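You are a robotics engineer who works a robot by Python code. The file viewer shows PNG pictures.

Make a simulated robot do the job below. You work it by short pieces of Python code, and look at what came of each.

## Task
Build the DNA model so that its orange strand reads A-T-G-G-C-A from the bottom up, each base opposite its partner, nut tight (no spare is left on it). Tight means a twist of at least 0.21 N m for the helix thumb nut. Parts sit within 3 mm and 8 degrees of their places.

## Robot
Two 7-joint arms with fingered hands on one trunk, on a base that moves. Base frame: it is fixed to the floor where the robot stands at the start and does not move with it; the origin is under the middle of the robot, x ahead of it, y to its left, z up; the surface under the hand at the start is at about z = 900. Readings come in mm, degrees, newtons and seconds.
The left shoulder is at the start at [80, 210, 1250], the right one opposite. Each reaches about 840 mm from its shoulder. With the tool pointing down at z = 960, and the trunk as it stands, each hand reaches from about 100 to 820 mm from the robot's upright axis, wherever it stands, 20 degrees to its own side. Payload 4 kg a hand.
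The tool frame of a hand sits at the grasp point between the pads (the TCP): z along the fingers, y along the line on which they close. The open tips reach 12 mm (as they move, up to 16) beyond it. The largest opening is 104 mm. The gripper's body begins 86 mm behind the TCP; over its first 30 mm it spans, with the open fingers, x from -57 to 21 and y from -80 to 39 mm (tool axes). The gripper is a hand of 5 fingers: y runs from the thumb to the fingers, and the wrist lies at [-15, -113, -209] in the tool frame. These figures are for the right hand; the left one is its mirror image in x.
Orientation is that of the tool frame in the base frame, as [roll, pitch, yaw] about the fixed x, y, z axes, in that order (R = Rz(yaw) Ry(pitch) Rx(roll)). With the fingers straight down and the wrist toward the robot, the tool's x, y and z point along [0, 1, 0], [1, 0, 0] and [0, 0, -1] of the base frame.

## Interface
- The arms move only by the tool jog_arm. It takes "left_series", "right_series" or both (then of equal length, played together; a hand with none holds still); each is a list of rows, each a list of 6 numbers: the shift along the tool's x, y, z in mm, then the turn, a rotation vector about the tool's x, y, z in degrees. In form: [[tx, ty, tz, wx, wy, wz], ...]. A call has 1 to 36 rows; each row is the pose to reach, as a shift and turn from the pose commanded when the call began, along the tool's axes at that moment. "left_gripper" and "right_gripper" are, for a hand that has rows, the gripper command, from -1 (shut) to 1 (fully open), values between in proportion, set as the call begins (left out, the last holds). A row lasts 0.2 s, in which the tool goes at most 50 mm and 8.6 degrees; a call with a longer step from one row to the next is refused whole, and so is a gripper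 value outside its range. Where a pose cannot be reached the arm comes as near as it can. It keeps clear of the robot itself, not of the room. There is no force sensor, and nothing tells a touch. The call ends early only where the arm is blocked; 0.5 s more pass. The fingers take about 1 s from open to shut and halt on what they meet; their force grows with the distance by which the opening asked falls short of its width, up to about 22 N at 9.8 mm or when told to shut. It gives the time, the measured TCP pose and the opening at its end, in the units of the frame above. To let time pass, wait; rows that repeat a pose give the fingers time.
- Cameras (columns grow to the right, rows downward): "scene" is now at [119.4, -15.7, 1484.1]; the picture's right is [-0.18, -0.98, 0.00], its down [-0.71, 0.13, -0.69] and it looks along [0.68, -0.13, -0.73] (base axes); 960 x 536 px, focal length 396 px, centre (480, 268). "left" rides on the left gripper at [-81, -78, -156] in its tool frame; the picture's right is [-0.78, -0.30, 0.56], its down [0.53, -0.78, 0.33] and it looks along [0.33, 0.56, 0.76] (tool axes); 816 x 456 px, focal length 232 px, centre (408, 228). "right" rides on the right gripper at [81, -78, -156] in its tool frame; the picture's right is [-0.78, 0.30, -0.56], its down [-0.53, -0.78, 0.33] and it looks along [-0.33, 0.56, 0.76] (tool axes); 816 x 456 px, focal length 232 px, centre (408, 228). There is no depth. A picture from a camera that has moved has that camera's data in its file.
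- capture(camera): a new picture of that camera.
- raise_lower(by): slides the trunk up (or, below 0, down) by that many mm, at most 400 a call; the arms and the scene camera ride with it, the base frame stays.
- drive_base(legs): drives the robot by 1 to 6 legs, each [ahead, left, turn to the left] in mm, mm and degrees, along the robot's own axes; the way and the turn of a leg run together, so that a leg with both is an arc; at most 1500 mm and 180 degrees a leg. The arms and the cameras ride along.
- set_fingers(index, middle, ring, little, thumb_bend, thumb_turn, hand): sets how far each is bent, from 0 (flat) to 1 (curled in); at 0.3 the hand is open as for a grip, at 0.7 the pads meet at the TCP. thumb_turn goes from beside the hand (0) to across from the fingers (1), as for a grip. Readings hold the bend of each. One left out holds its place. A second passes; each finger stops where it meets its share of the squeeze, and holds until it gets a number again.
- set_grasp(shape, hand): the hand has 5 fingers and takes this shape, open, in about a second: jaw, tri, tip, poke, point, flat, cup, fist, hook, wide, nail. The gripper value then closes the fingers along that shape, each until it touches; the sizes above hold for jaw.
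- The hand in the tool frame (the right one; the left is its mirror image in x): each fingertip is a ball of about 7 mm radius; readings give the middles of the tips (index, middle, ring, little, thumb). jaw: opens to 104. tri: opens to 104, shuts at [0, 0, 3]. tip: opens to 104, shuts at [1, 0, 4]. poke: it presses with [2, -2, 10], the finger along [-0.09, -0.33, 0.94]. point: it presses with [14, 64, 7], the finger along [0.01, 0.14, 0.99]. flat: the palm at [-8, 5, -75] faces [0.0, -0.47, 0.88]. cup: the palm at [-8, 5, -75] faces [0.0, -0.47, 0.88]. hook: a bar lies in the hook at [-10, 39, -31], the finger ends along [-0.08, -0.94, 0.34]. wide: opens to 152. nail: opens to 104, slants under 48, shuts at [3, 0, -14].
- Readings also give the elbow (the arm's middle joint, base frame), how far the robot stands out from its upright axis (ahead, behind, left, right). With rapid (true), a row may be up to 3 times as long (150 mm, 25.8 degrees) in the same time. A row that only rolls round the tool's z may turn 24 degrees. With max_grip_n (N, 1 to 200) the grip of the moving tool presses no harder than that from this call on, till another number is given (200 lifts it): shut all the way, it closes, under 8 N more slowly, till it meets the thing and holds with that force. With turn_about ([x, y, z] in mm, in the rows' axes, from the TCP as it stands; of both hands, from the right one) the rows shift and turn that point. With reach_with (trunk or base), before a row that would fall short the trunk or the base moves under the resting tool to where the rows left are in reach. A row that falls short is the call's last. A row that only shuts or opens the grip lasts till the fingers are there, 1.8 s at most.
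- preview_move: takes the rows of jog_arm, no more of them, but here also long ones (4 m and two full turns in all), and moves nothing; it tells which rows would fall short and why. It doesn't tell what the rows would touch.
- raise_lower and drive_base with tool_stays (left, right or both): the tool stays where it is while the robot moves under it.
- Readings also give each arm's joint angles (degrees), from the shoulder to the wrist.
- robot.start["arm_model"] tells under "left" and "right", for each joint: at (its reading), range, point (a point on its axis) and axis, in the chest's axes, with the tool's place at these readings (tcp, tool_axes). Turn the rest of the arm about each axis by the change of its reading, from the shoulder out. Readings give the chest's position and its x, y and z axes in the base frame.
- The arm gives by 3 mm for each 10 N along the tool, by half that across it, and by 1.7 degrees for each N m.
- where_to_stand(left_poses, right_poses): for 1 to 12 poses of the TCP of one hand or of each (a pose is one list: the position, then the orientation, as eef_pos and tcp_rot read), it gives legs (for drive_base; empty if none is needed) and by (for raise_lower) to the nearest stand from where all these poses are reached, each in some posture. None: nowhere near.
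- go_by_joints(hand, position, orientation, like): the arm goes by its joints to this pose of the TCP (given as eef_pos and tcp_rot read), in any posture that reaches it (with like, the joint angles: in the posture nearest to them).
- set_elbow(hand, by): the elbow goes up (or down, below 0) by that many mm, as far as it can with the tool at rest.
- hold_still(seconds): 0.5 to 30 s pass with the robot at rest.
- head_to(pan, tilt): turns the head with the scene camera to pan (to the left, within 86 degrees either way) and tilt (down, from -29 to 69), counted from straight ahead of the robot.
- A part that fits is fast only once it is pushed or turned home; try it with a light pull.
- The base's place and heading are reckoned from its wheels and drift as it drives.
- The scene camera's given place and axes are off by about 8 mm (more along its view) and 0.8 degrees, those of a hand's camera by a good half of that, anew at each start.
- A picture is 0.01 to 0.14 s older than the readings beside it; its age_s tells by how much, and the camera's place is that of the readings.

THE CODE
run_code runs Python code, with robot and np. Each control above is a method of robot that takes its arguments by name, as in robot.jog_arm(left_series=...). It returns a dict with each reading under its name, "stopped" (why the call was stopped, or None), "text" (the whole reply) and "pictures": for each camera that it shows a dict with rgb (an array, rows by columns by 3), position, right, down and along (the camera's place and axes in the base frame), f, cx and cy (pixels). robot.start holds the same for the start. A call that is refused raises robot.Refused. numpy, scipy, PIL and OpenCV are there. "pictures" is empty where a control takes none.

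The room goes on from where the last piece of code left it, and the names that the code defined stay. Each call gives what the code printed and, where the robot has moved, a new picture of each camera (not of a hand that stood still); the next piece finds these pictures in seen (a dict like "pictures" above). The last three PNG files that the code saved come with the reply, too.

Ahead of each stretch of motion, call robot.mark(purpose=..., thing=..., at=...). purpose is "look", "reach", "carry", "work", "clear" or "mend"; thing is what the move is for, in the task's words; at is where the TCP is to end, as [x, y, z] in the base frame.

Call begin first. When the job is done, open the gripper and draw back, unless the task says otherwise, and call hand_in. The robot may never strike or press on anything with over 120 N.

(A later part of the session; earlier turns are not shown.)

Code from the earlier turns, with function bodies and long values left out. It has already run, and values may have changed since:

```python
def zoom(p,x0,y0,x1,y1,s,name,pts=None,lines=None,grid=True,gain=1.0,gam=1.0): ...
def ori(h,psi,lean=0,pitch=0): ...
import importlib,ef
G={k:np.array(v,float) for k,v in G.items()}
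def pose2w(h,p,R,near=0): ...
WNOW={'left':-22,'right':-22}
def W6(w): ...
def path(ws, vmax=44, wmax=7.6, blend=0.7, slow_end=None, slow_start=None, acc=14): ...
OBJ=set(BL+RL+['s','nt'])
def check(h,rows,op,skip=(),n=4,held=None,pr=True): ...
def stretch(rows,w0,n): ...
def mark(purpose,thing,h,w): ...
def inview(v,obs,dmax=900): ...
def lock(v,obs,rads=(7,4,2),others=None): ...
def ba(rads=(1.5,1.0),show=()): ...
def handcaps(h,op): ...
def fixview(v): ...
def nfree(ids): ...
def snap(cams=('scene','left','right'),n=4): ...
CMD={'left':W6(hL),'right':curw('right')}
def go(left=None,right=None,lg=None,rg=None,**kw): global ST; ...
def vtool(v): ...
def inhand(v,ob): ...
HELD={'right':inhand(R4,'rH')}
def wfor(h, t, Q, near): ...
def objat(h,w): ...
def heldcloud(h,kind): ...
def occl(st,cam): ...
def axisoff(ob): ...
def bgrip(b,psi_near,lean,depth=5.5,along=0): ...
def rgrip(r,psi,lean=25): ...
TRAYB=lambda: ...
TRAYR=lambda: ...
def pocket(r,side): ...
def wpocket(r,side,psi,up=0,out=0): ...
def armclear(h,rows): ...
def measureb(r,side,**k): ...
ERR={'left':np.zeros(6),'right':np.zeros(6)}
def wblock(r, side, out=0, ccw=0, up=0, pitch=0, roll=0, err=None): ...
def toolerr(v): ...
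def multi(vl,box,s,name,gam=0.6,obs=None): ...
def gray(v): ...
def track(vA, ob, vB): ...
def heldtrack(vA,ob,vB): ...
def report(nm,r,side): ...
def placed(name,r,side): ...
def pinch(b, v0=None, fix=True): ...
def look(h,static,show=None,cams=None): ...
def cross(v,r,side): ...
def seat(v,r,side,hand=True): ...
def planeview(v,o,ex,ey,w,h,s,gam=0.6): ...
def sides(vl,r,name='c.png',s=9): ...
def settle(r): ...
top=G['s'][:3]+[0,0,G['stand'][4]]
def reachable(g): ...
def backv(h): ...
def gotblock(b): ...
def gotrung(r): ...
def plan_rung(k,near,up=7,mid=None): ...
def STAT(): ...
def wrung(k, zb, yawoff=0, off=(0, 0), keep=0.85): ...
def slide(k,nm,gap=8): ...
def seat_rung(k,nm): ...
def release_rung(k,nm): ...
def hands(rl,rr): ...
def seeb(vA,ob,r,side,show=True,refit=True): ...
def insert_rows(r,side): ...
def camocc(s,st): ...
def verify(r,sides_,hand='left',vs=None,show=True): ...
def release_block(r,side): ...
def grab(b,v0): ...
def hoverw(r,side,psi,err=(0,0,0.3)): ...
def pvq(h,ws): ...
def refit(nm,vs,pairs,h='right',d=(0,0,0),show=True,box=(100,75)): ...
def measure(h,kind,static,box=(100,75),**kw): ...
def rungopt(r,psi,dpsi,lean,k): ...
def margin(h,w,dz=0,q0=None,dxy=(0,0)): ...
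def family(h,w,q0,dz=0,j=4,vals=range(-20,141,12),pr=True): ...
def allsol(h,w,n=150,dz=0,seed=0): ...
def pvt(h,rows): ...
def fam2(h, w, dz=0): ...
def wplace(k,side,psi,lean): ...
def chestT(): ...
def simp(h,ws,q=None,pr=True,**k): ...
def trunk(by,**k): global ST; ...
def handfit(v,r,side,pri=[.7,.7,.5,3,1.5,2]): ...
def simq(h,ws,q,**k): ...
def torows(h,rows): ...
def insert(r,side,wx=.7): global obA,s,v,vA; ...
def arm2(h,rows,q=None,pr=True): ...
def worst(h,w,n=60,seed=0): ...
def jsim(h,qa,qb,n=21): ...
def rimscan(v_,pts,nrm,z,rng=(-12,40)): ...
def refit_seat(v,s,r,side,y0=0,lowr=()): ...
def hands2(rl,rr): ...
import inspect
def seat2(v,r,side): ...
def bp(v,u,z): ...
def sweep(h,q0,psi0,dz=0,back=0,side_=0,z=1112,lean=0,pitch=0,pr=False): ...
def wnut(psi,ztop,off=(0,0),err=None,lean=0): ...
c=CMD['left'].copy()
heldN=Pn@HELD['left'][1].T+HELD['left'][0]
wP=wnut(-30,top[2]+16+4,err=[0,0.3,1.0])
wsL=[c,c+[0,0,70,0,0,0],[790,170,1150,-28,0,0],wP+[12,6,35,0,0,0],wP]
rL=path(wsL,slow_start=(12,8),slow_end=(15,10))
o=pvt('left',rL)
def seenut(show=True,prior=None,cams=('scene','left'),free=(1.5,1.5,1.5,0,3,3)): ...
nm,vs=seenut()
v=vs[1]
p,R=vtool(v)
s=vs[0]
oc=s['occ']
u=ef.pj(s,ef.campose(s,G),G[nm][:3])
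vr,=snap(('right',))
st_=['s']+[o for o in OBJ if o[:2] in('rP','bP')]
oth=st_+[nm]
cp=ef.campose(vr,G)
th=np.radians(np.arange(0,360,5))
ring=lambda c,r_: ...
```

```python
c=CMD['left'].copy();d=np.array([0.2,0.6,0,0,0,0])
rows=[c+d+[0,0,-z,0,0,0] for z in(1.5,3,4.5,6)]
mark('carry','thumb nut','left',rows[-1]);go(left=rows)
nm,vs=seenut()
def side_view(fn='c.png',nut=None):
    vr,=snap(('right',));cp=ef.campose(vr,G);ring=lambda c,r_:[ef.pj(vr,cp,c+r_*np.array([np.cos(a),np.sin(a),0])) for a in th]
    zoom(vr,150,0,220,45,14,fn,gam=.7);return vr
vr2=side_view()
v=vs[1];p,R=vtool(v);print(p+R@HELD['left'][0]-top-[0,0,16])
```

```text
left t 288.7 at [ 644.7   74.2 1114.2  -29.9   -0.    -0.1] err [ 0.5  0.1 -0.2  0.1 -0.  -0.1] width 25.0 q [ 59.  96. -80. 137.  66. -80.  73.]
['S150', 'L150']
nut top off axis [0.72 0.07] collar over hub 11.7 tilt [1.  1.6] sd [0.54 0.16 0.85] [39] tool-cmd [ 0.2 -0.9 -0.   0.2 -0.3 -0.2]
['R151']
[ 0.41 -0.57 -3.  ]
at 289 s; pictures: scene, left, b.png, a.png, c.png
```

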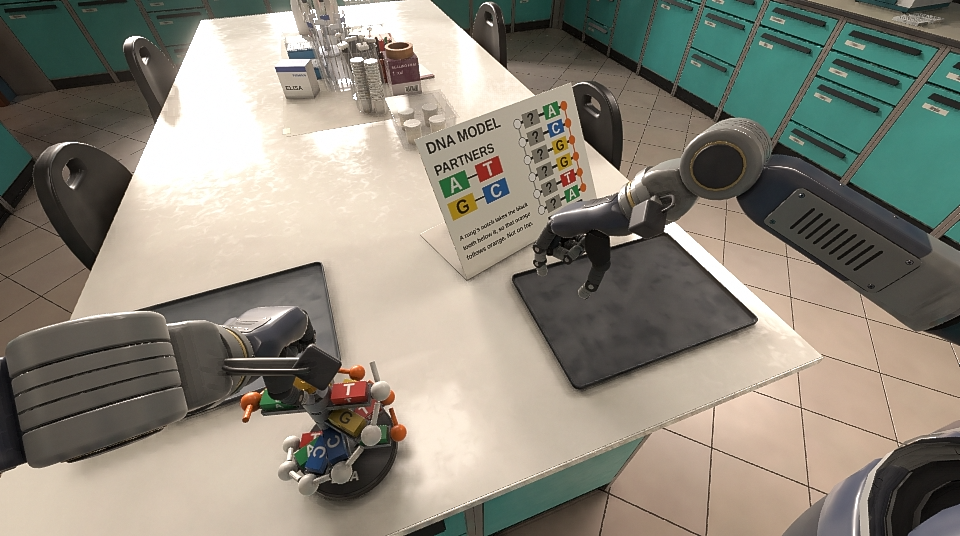

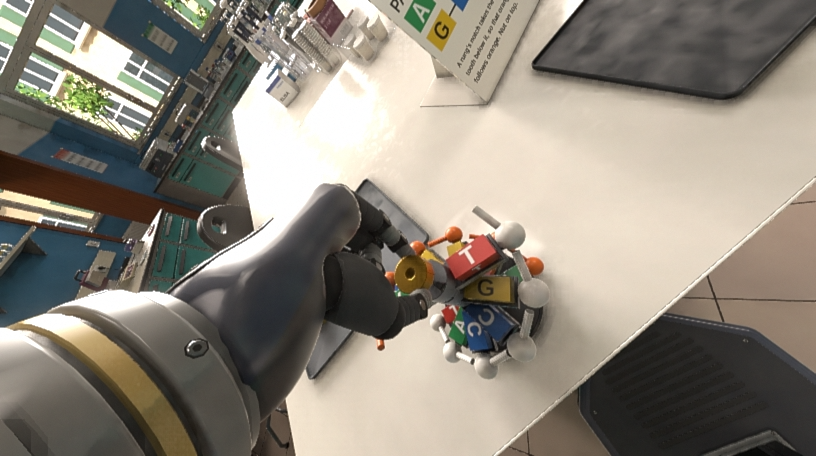

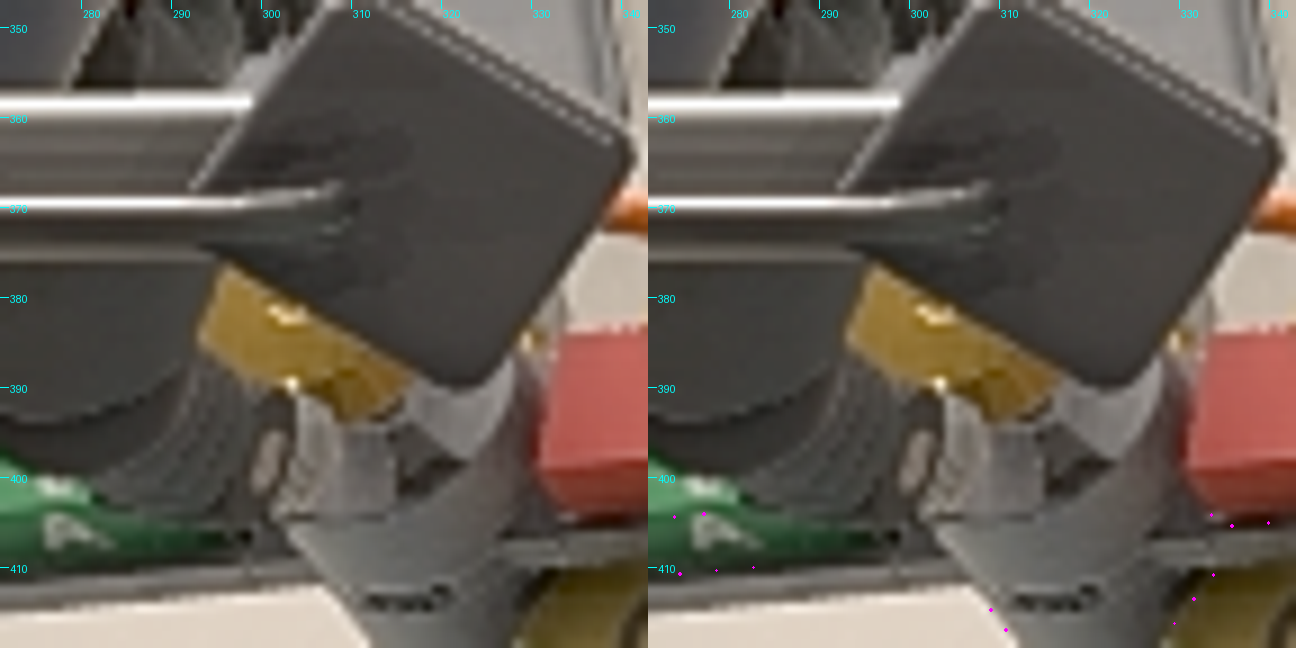

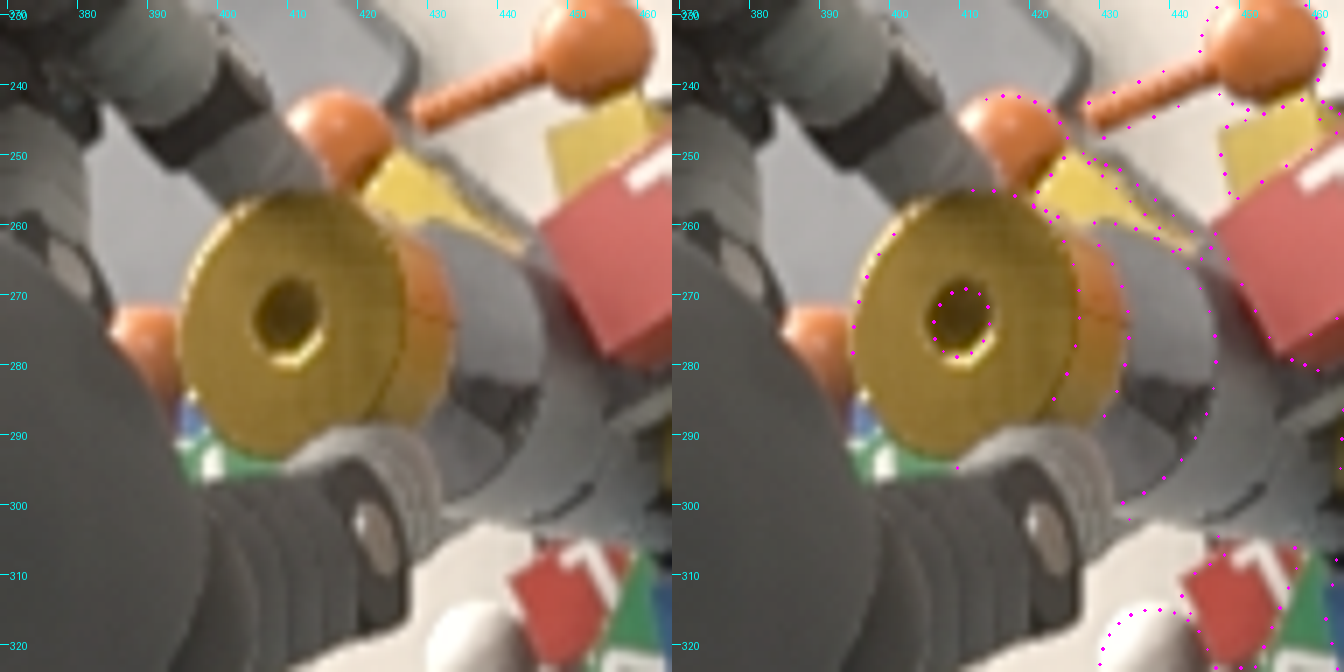

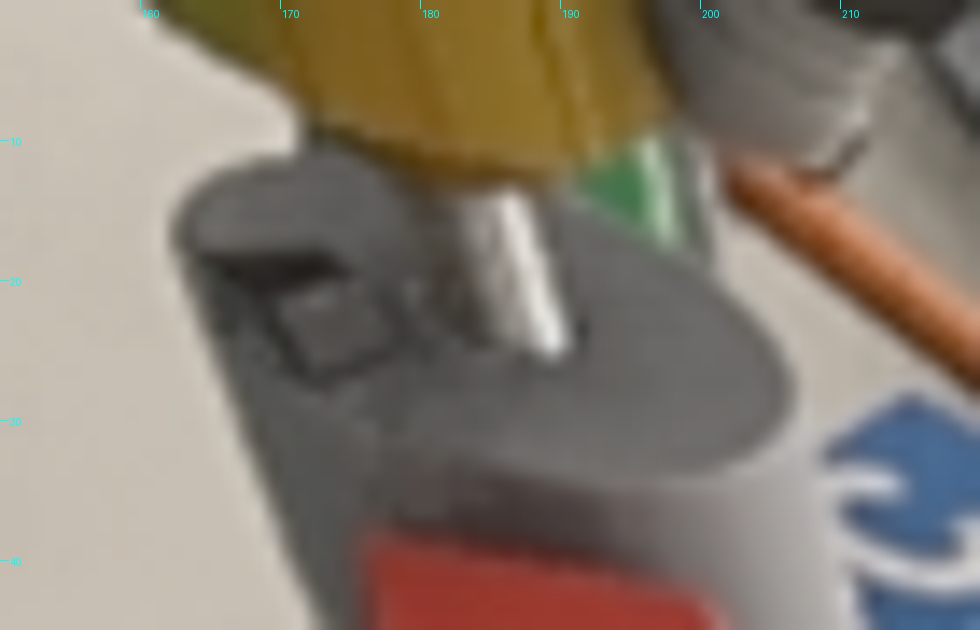

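```python
c=CMD['left'].copy()
rows=[c+[0,0,-z,0,0,0] for z in(1.3,2.6)]
mark('work','thumb nut','left',rows[-1]);go(left=rows)
nm,vs=seenut();vr3=side_view()
v=vs[1];p,R=vtool(v);print(p+R@HELD['left'][0]-top-[0,0,16])
```

```text
left t 289.4 at [ 645.    73.4 1111.5  -29.9   -0.1   -0.1] err [ 0.8 -0.7 -0.3  0.1 -0.1 -0.1] width 25.0 q [ 59.  96. -81. 137.  65. -80.  74.]
['S152', 'L152']
nut top off axis [ 1.05 -0.72] collar over hub 8.94 tilt [-0.   3.7] sd [0.58 0.17 0.88] [40] tool-cmd [ 0.9 -1.2 -0.8  0.1 -0.4 -0.3]
['R153']
[ 1.06 -0.88 -6.37]
at 289 s; pictures: scene, b.png, a.png, c.png
```

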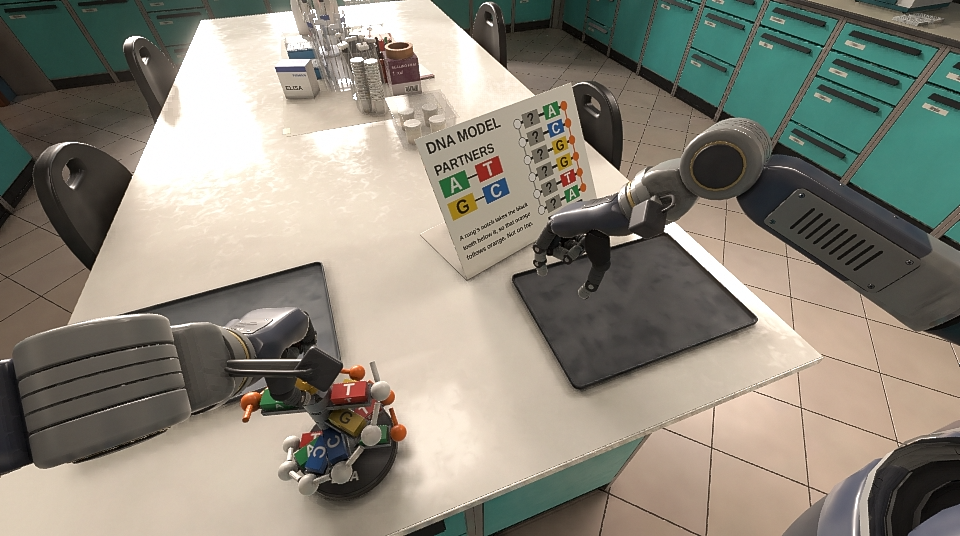

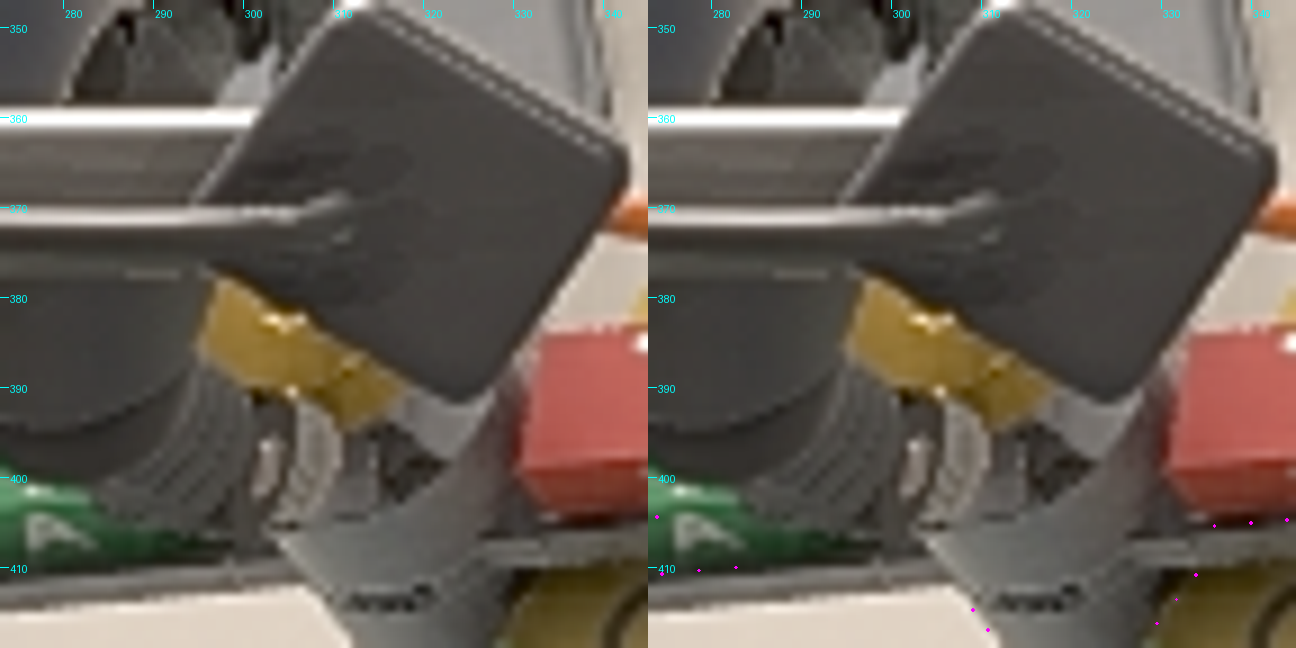

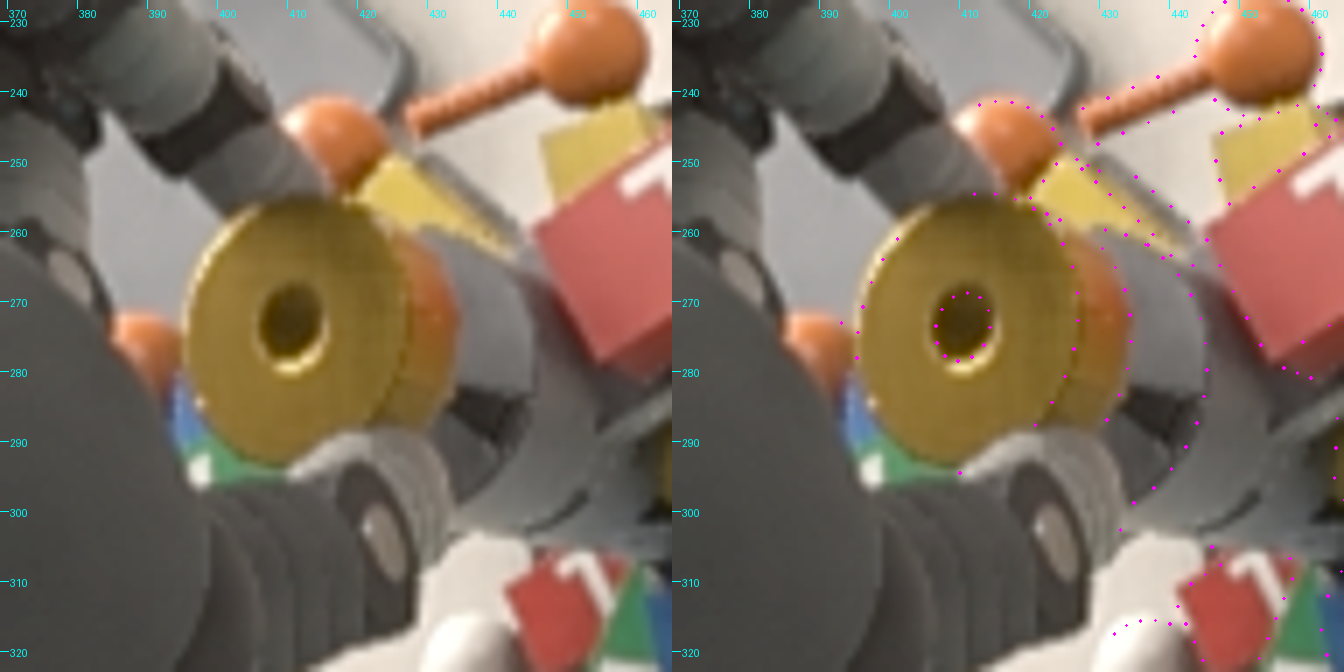

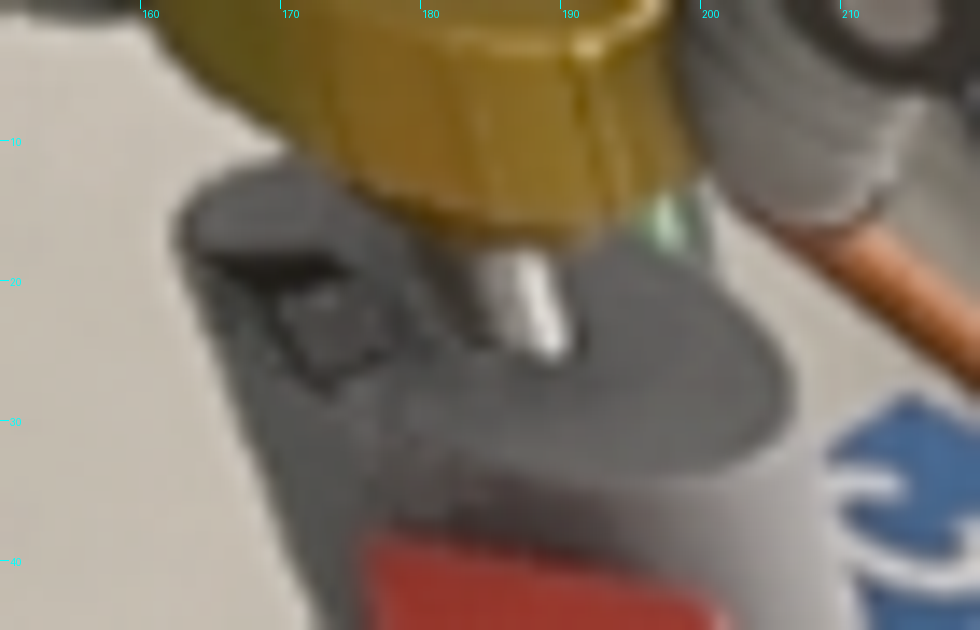

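```python
c=CMD['left'].copy()
rows=[c+[-0.5,0.5,-z,0,0,0] for z in(1.3,2.6,3.9)]
mark('work','thumb nut','left',rows[-1]);go(left=rows)
nm,vs=seenut();vr4=side_view()
v=vs[1];p,R=vtool(v);print(p+R@HELD['left'][0]-top-[0,0,16])
```

```text
left t 290.7 at [ 644.    74.5 1108.1  -29.9   -0.1   -0.1] err [ 0.3 -0.1  0.2  0.1 -0.1 -0.1] width 25.1 q [ 59.  96. -82. 137.  64. -80.  74.]
['S154', 'L154']
nut top off axis [ 0.38 -0.12] collar over hub 5.0 tilt [1.  3.7] sd [0.49 0.15 0.76] [40] tool-cmd [ 0.1 -0.7 -0.1  0.1 -0.4 -0.4]
['R155']
[-0.22  0.07 -9.61]
at 291 s; pictures: scene, left, b.png, a.png, c.png
```

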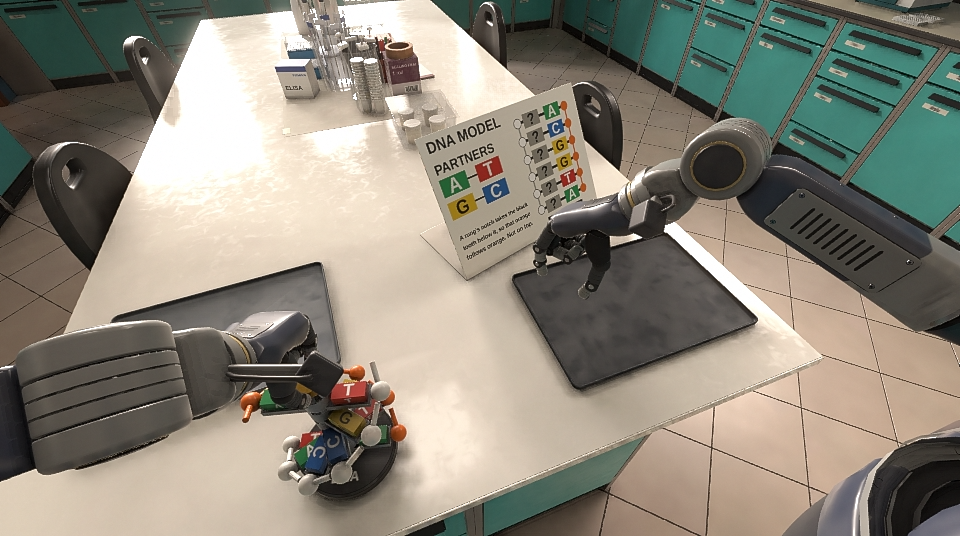

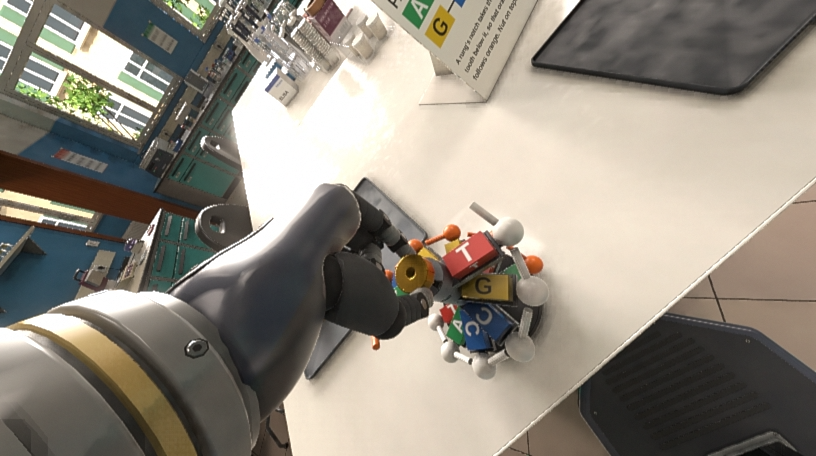

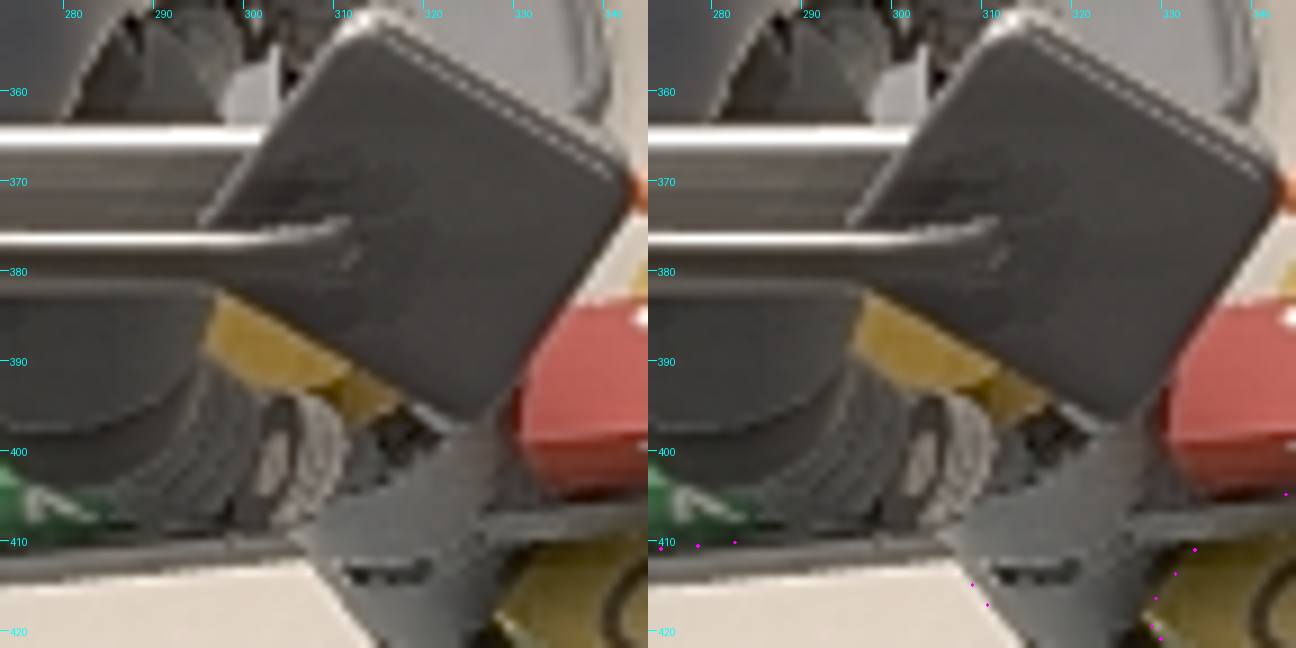

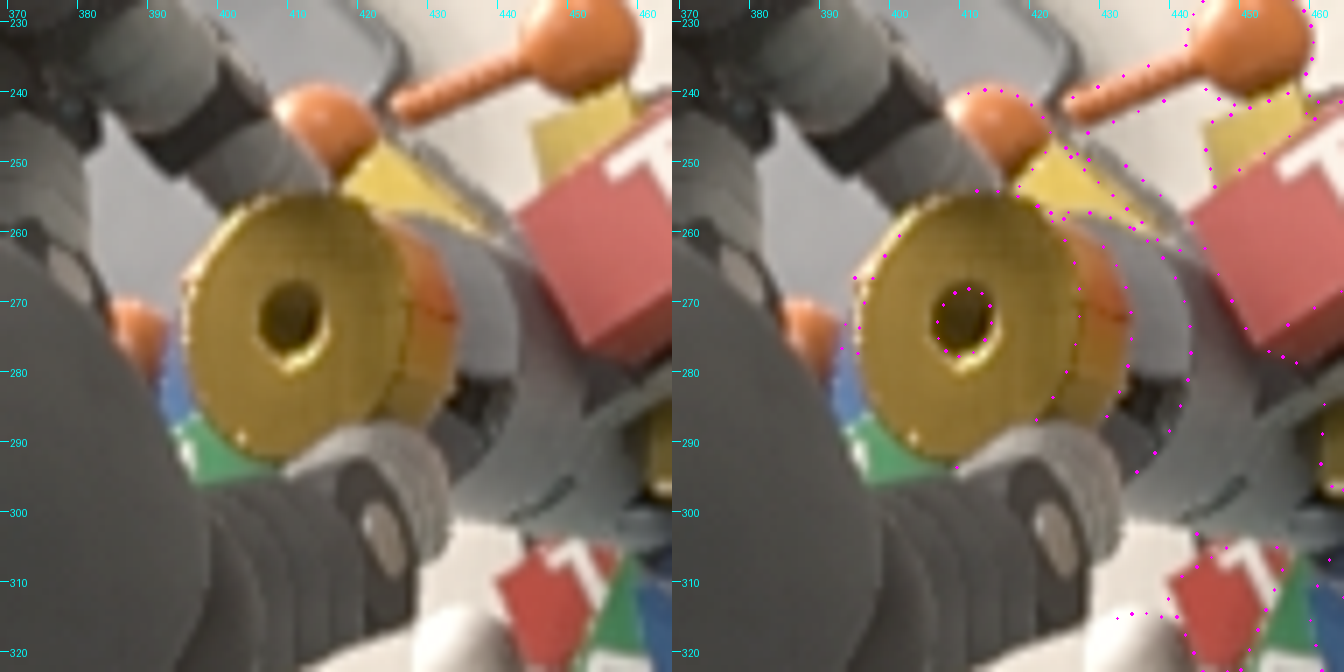

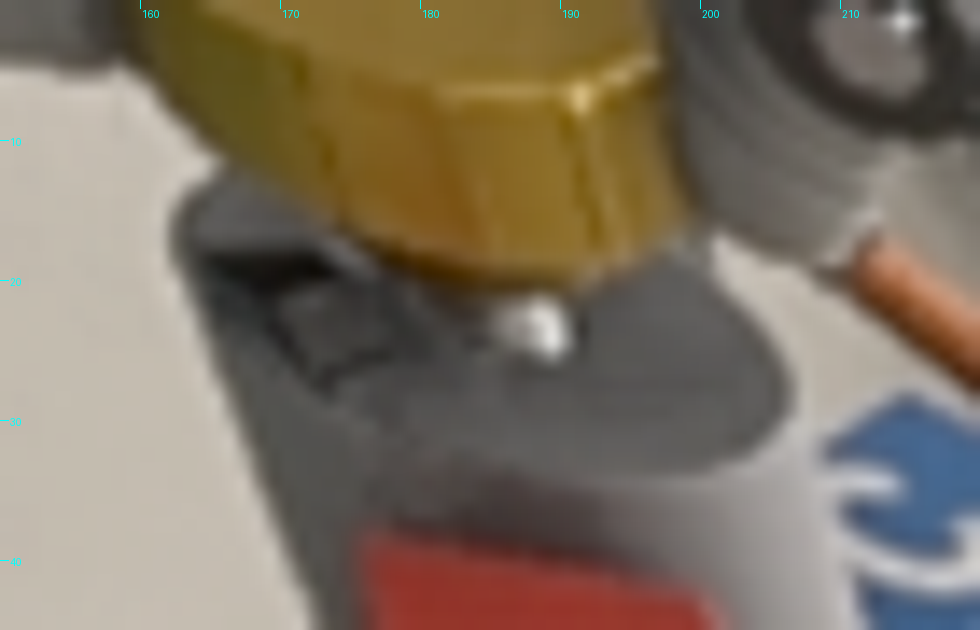

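```python
c=CMD['left'].copy()
rows=[c+[0,0,-z,0,0,0] for z in(1.5,3.0)]
go(left=rows)
nm,vs=seenut();vr5=side_view()
v=vs[1];p,R=vtool(v);print(p+R@HELD['left'][0]-top-[0,0,16])
```

```text
left t 291.2 at [ 643.9   74.5 1107.6  -29.9   -0.1   -0.2] err [ 0.2 -0.1  2.7  0.1 -0.1 -0.2] width 25.1 q [ 59.  96. -82. 138.  64. -80.  74.]
['S156', 'L156']
nut top off axis [ 0.6  -0.06] collar over hub 4.67 tilt [-0.3  3.8] sd [0.51 0.16 0.79] [41] tool-cmd [ 0.2 -0.7  2.   0.2 -0.3 -0.5]
['R157']
[ -0.15   0.09 -10.49]
at 291 s; pictures: scene, b.png, a.png, c.png
```

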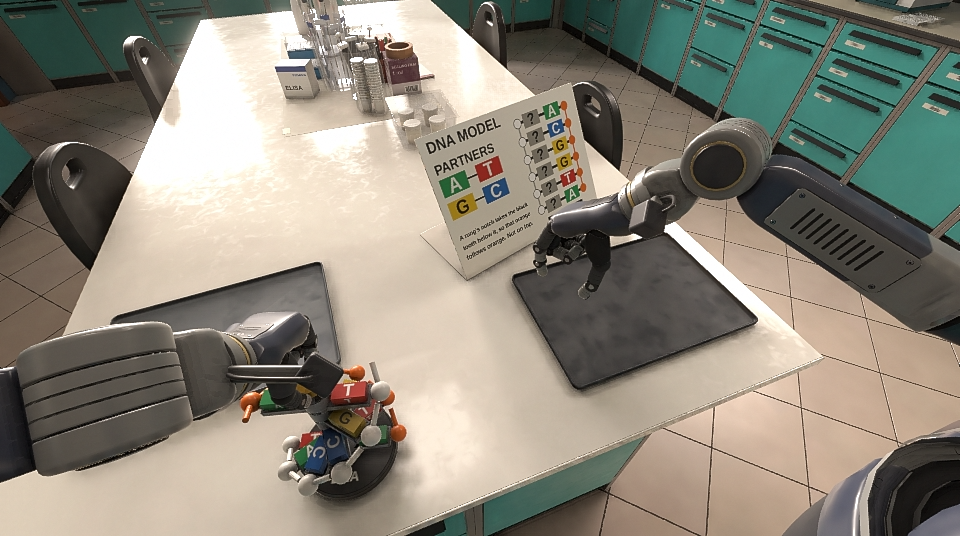

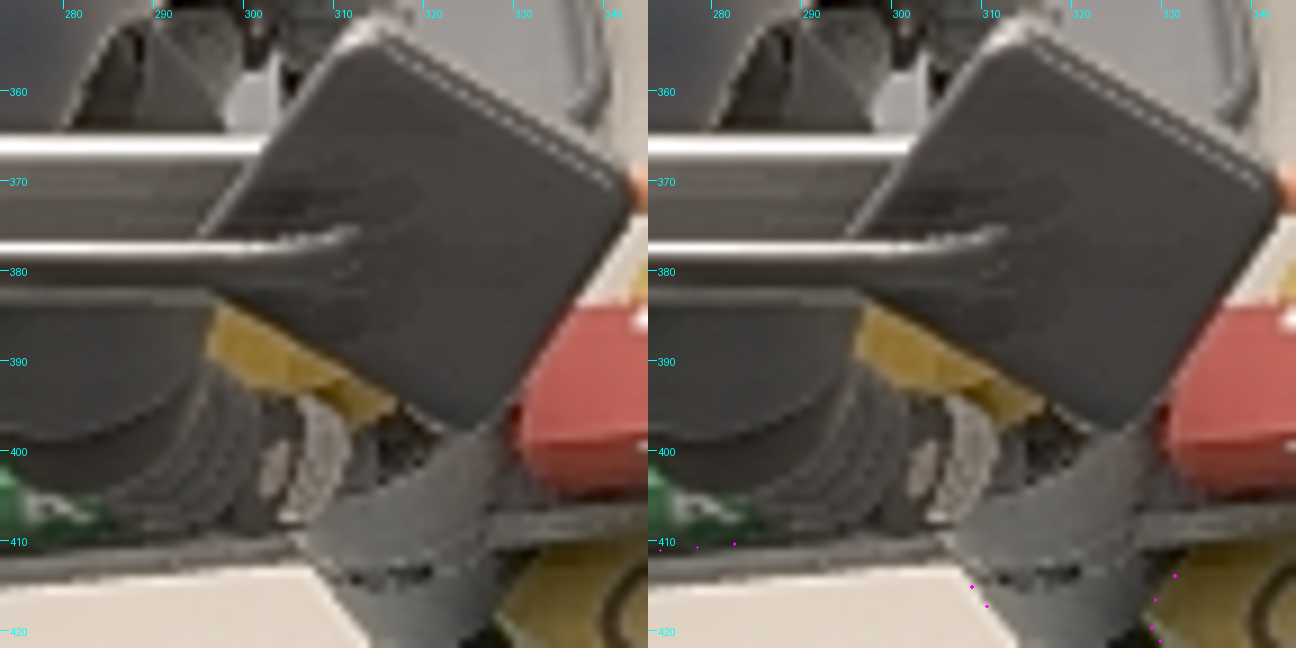

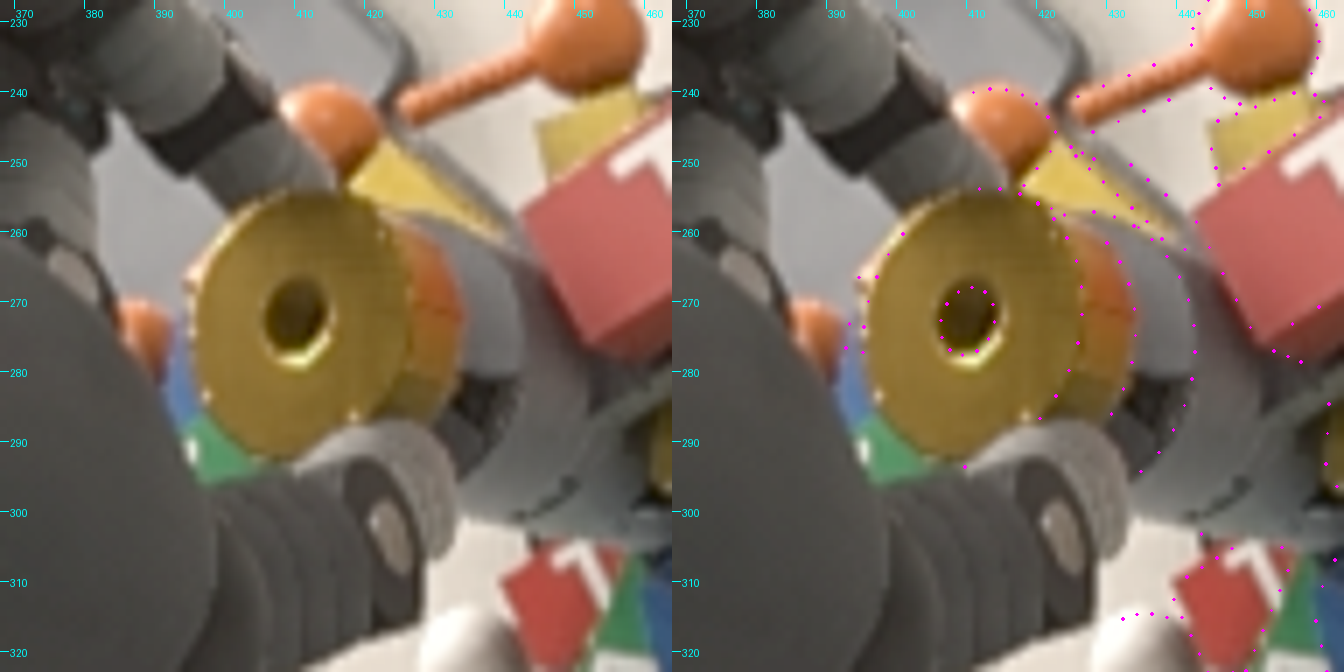

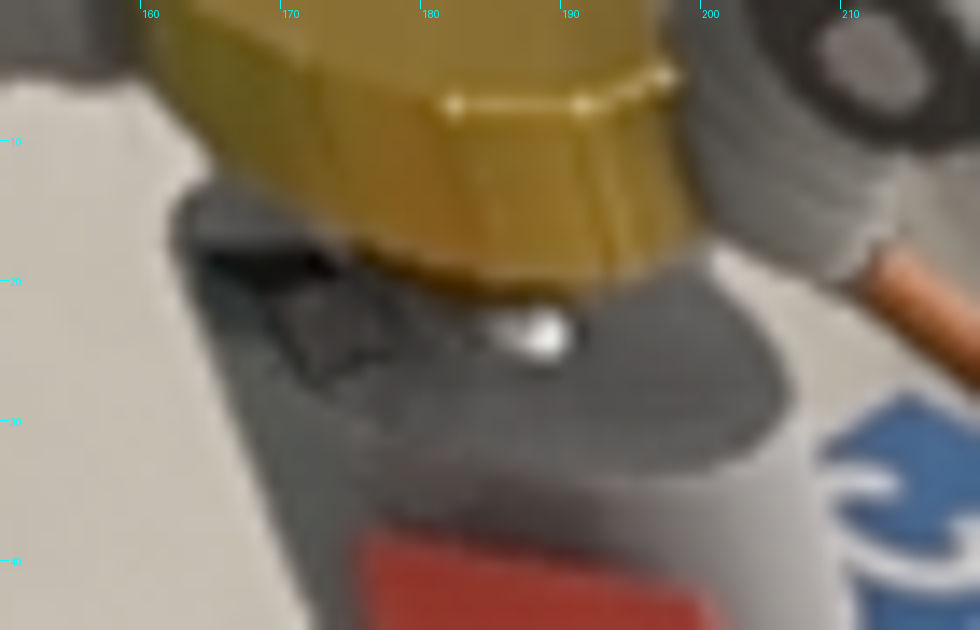

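```python
c=CMD['left'].copy()
NO=np.array([1.15,-0.23])  # nut centre from grip point, tool x,y
def noff(psi):return (ori('left',psi)@np.r_[NO,0])[:2]
C0=c[:2]+noff(c[3]);print(C0,C0-G['s'][:2])
def wturn(psi,z,e=(0,0)):return np.r_[C0-noff(psi)-np.array(e),z,psi,0,0]
rows=[wturn(-30-75*f,c[2]+1.0-0.4*f) for f in (.04,.12,.22,.33,.44,.55,.66,.77,.87,.95,1)]
full=rows+[wturn(a,c[2]) for a in np.linspace(-112,-180,10)]
check('left',full,26,n=4);print(pvt('left',full));hands(full,[CMD['right']])
mark('work','thumb nut','left',rows[-1]);go(left=rows)
nm,vs=seenut();vr6=side_view()
v=vs[1];p,R=vtool(v);print(p+R@HELD['left'][0]-top-[0,0,16])
```

```text
[644.14  75.7 ] [-0.3   0.82]
left 21 rows; near: [('rP5', (3.1, 'itip', 18)), ('s', (8.1, 'ttip', 20)), ('bP5w', (12.5, 'itip', 12)), ('bP5o', (12.7, 'ttip', 14))] ; ik err 0.0 0.0 q [  39.   85.  -79.   89.  122. -110.  -99.]
({'every row is in reach': ''}, 21)
hand to hand [230 242 257 274 273 271 270 270 271 272 273 275 272 269 266 264 263 262 263 265 267]
left t 293.7 at [ 644.2   76.3 1106.3 -105.    -0.    -0.5] err [ 1.3  0.5  0.8  0.  -0.  -0.5] width 25.7 q [ 66.  82. -78. 114. 109. -74. -37.]
['S158', 'L158']
nut top off axis [ 0.36 -0.14] collar over hub 5.54 tilt [-0.9 -0.2] sd [0.1  0.08 0.17] [54, 49] tool-cmd [-0.2 -0.2  1.5  0.7 -0.2 -0.6]
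['R159']
[ -0.49   0.66 -10.36]
at 294 s; pictures: scene, left, b.png, a.png, c.png
```

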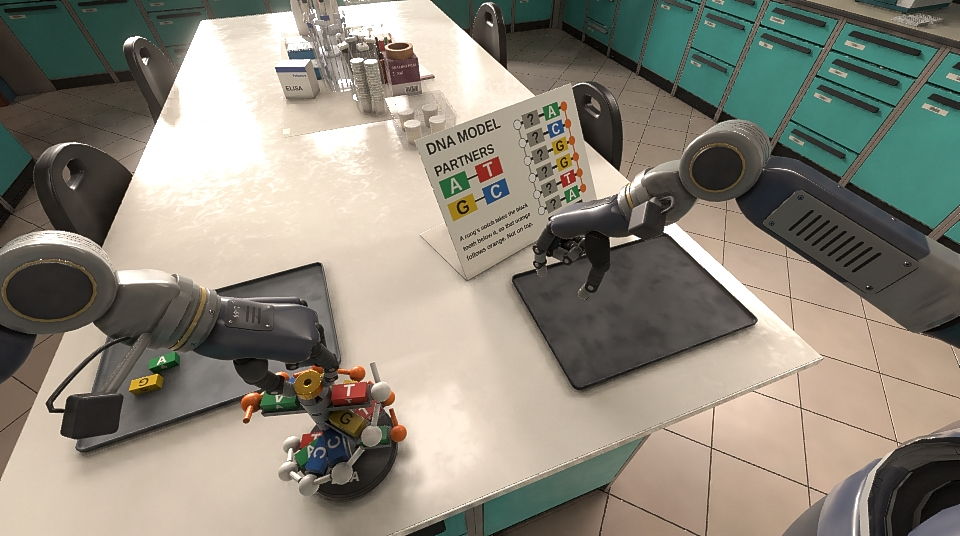

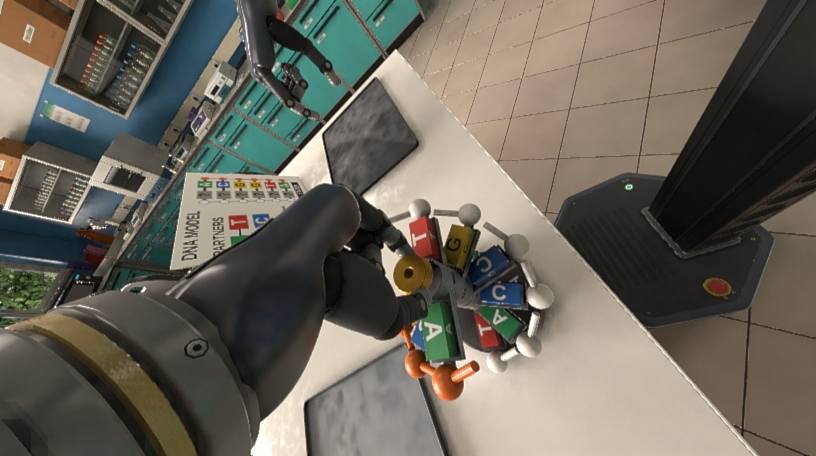

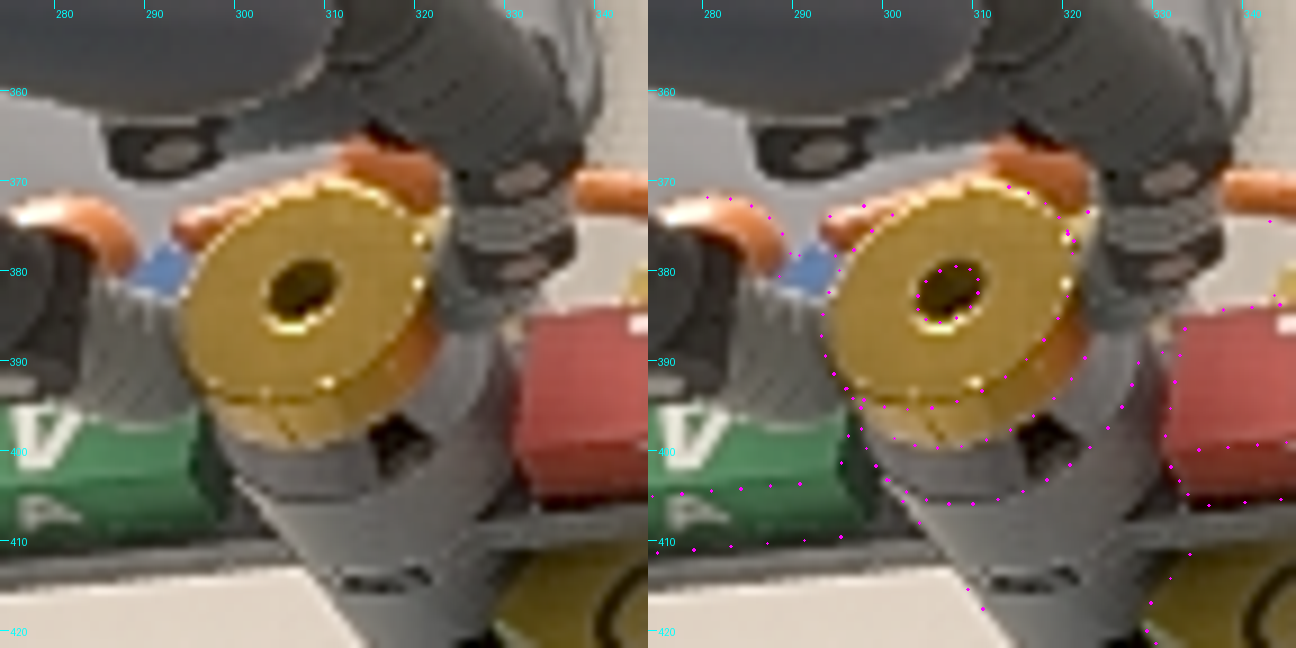

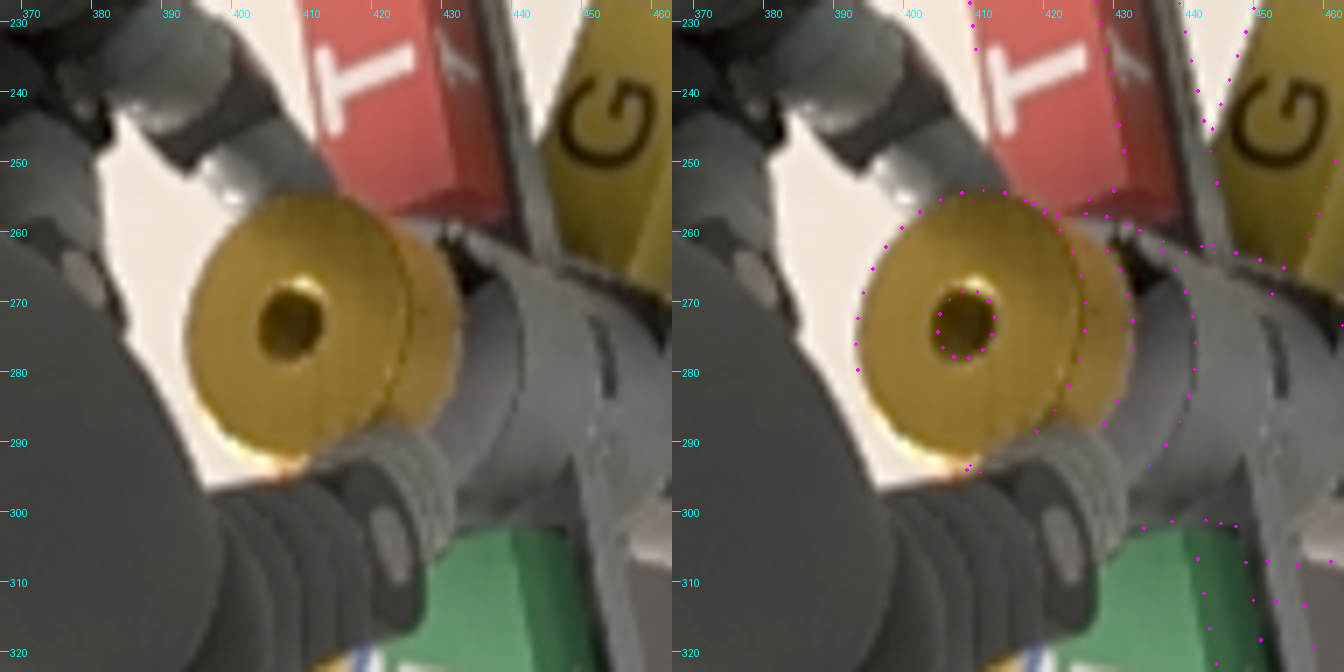

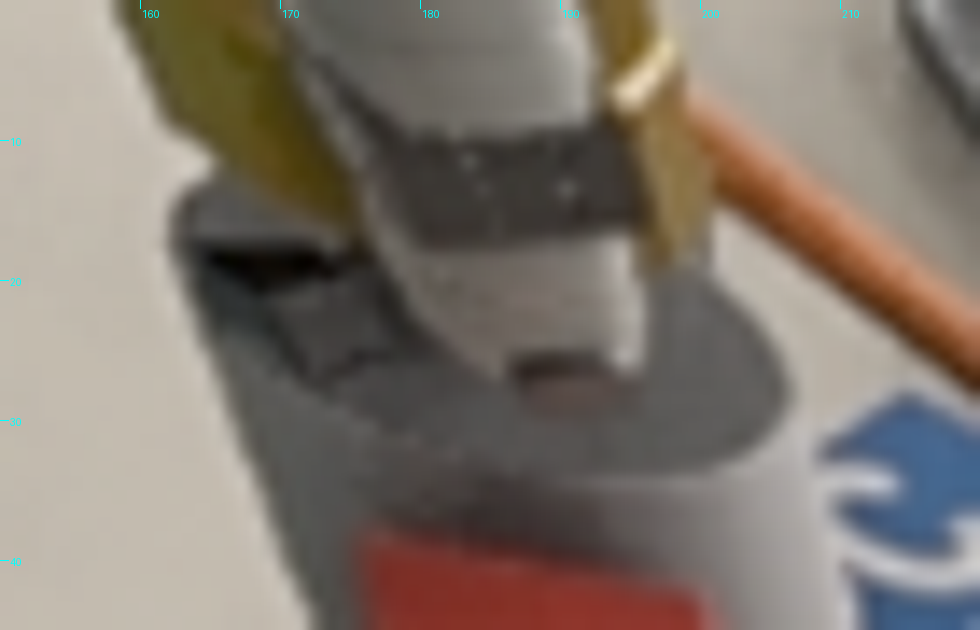

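```python
c=CMD['left'].copy()
rows=[wturn(-105-75*f,c[2]-0.4*f) for f in (.05,.15,.28,.42,.56,.70,.83,.94,1)]
mark('work','thumb nut','left',rows[-1]);go(left=rows)
nm,vs=seenut();vr7=side_view()
v=vs[1];p,R=vtool(v);print(p+R@HELD['left'][0]-top-[0,0,16])
```

```text
left t 295.9 at [ 644.9   76.3 1105.8 -180.3   -0.2    0.2] err [ 1.  -0.6  0.7 -0.3 -0.2  0.2] width 24.3 q [  40.   94.  -86.   90.  130. -104. -103.]
['S160', 'L160']
nut top off axis [-1.28 -1.33] collar over hub 4.12 tilt [-0.3 -2.4] sd [0.46 0.43 0.95] [38] tool-cmd [-1.5 -1.5  0.9 -0.  -0.1  0.2]
['R161']
[ -1.81  -0.68 -11.35]
at 296 s; pictures: scene, left, b.png, a.png, c.png
```

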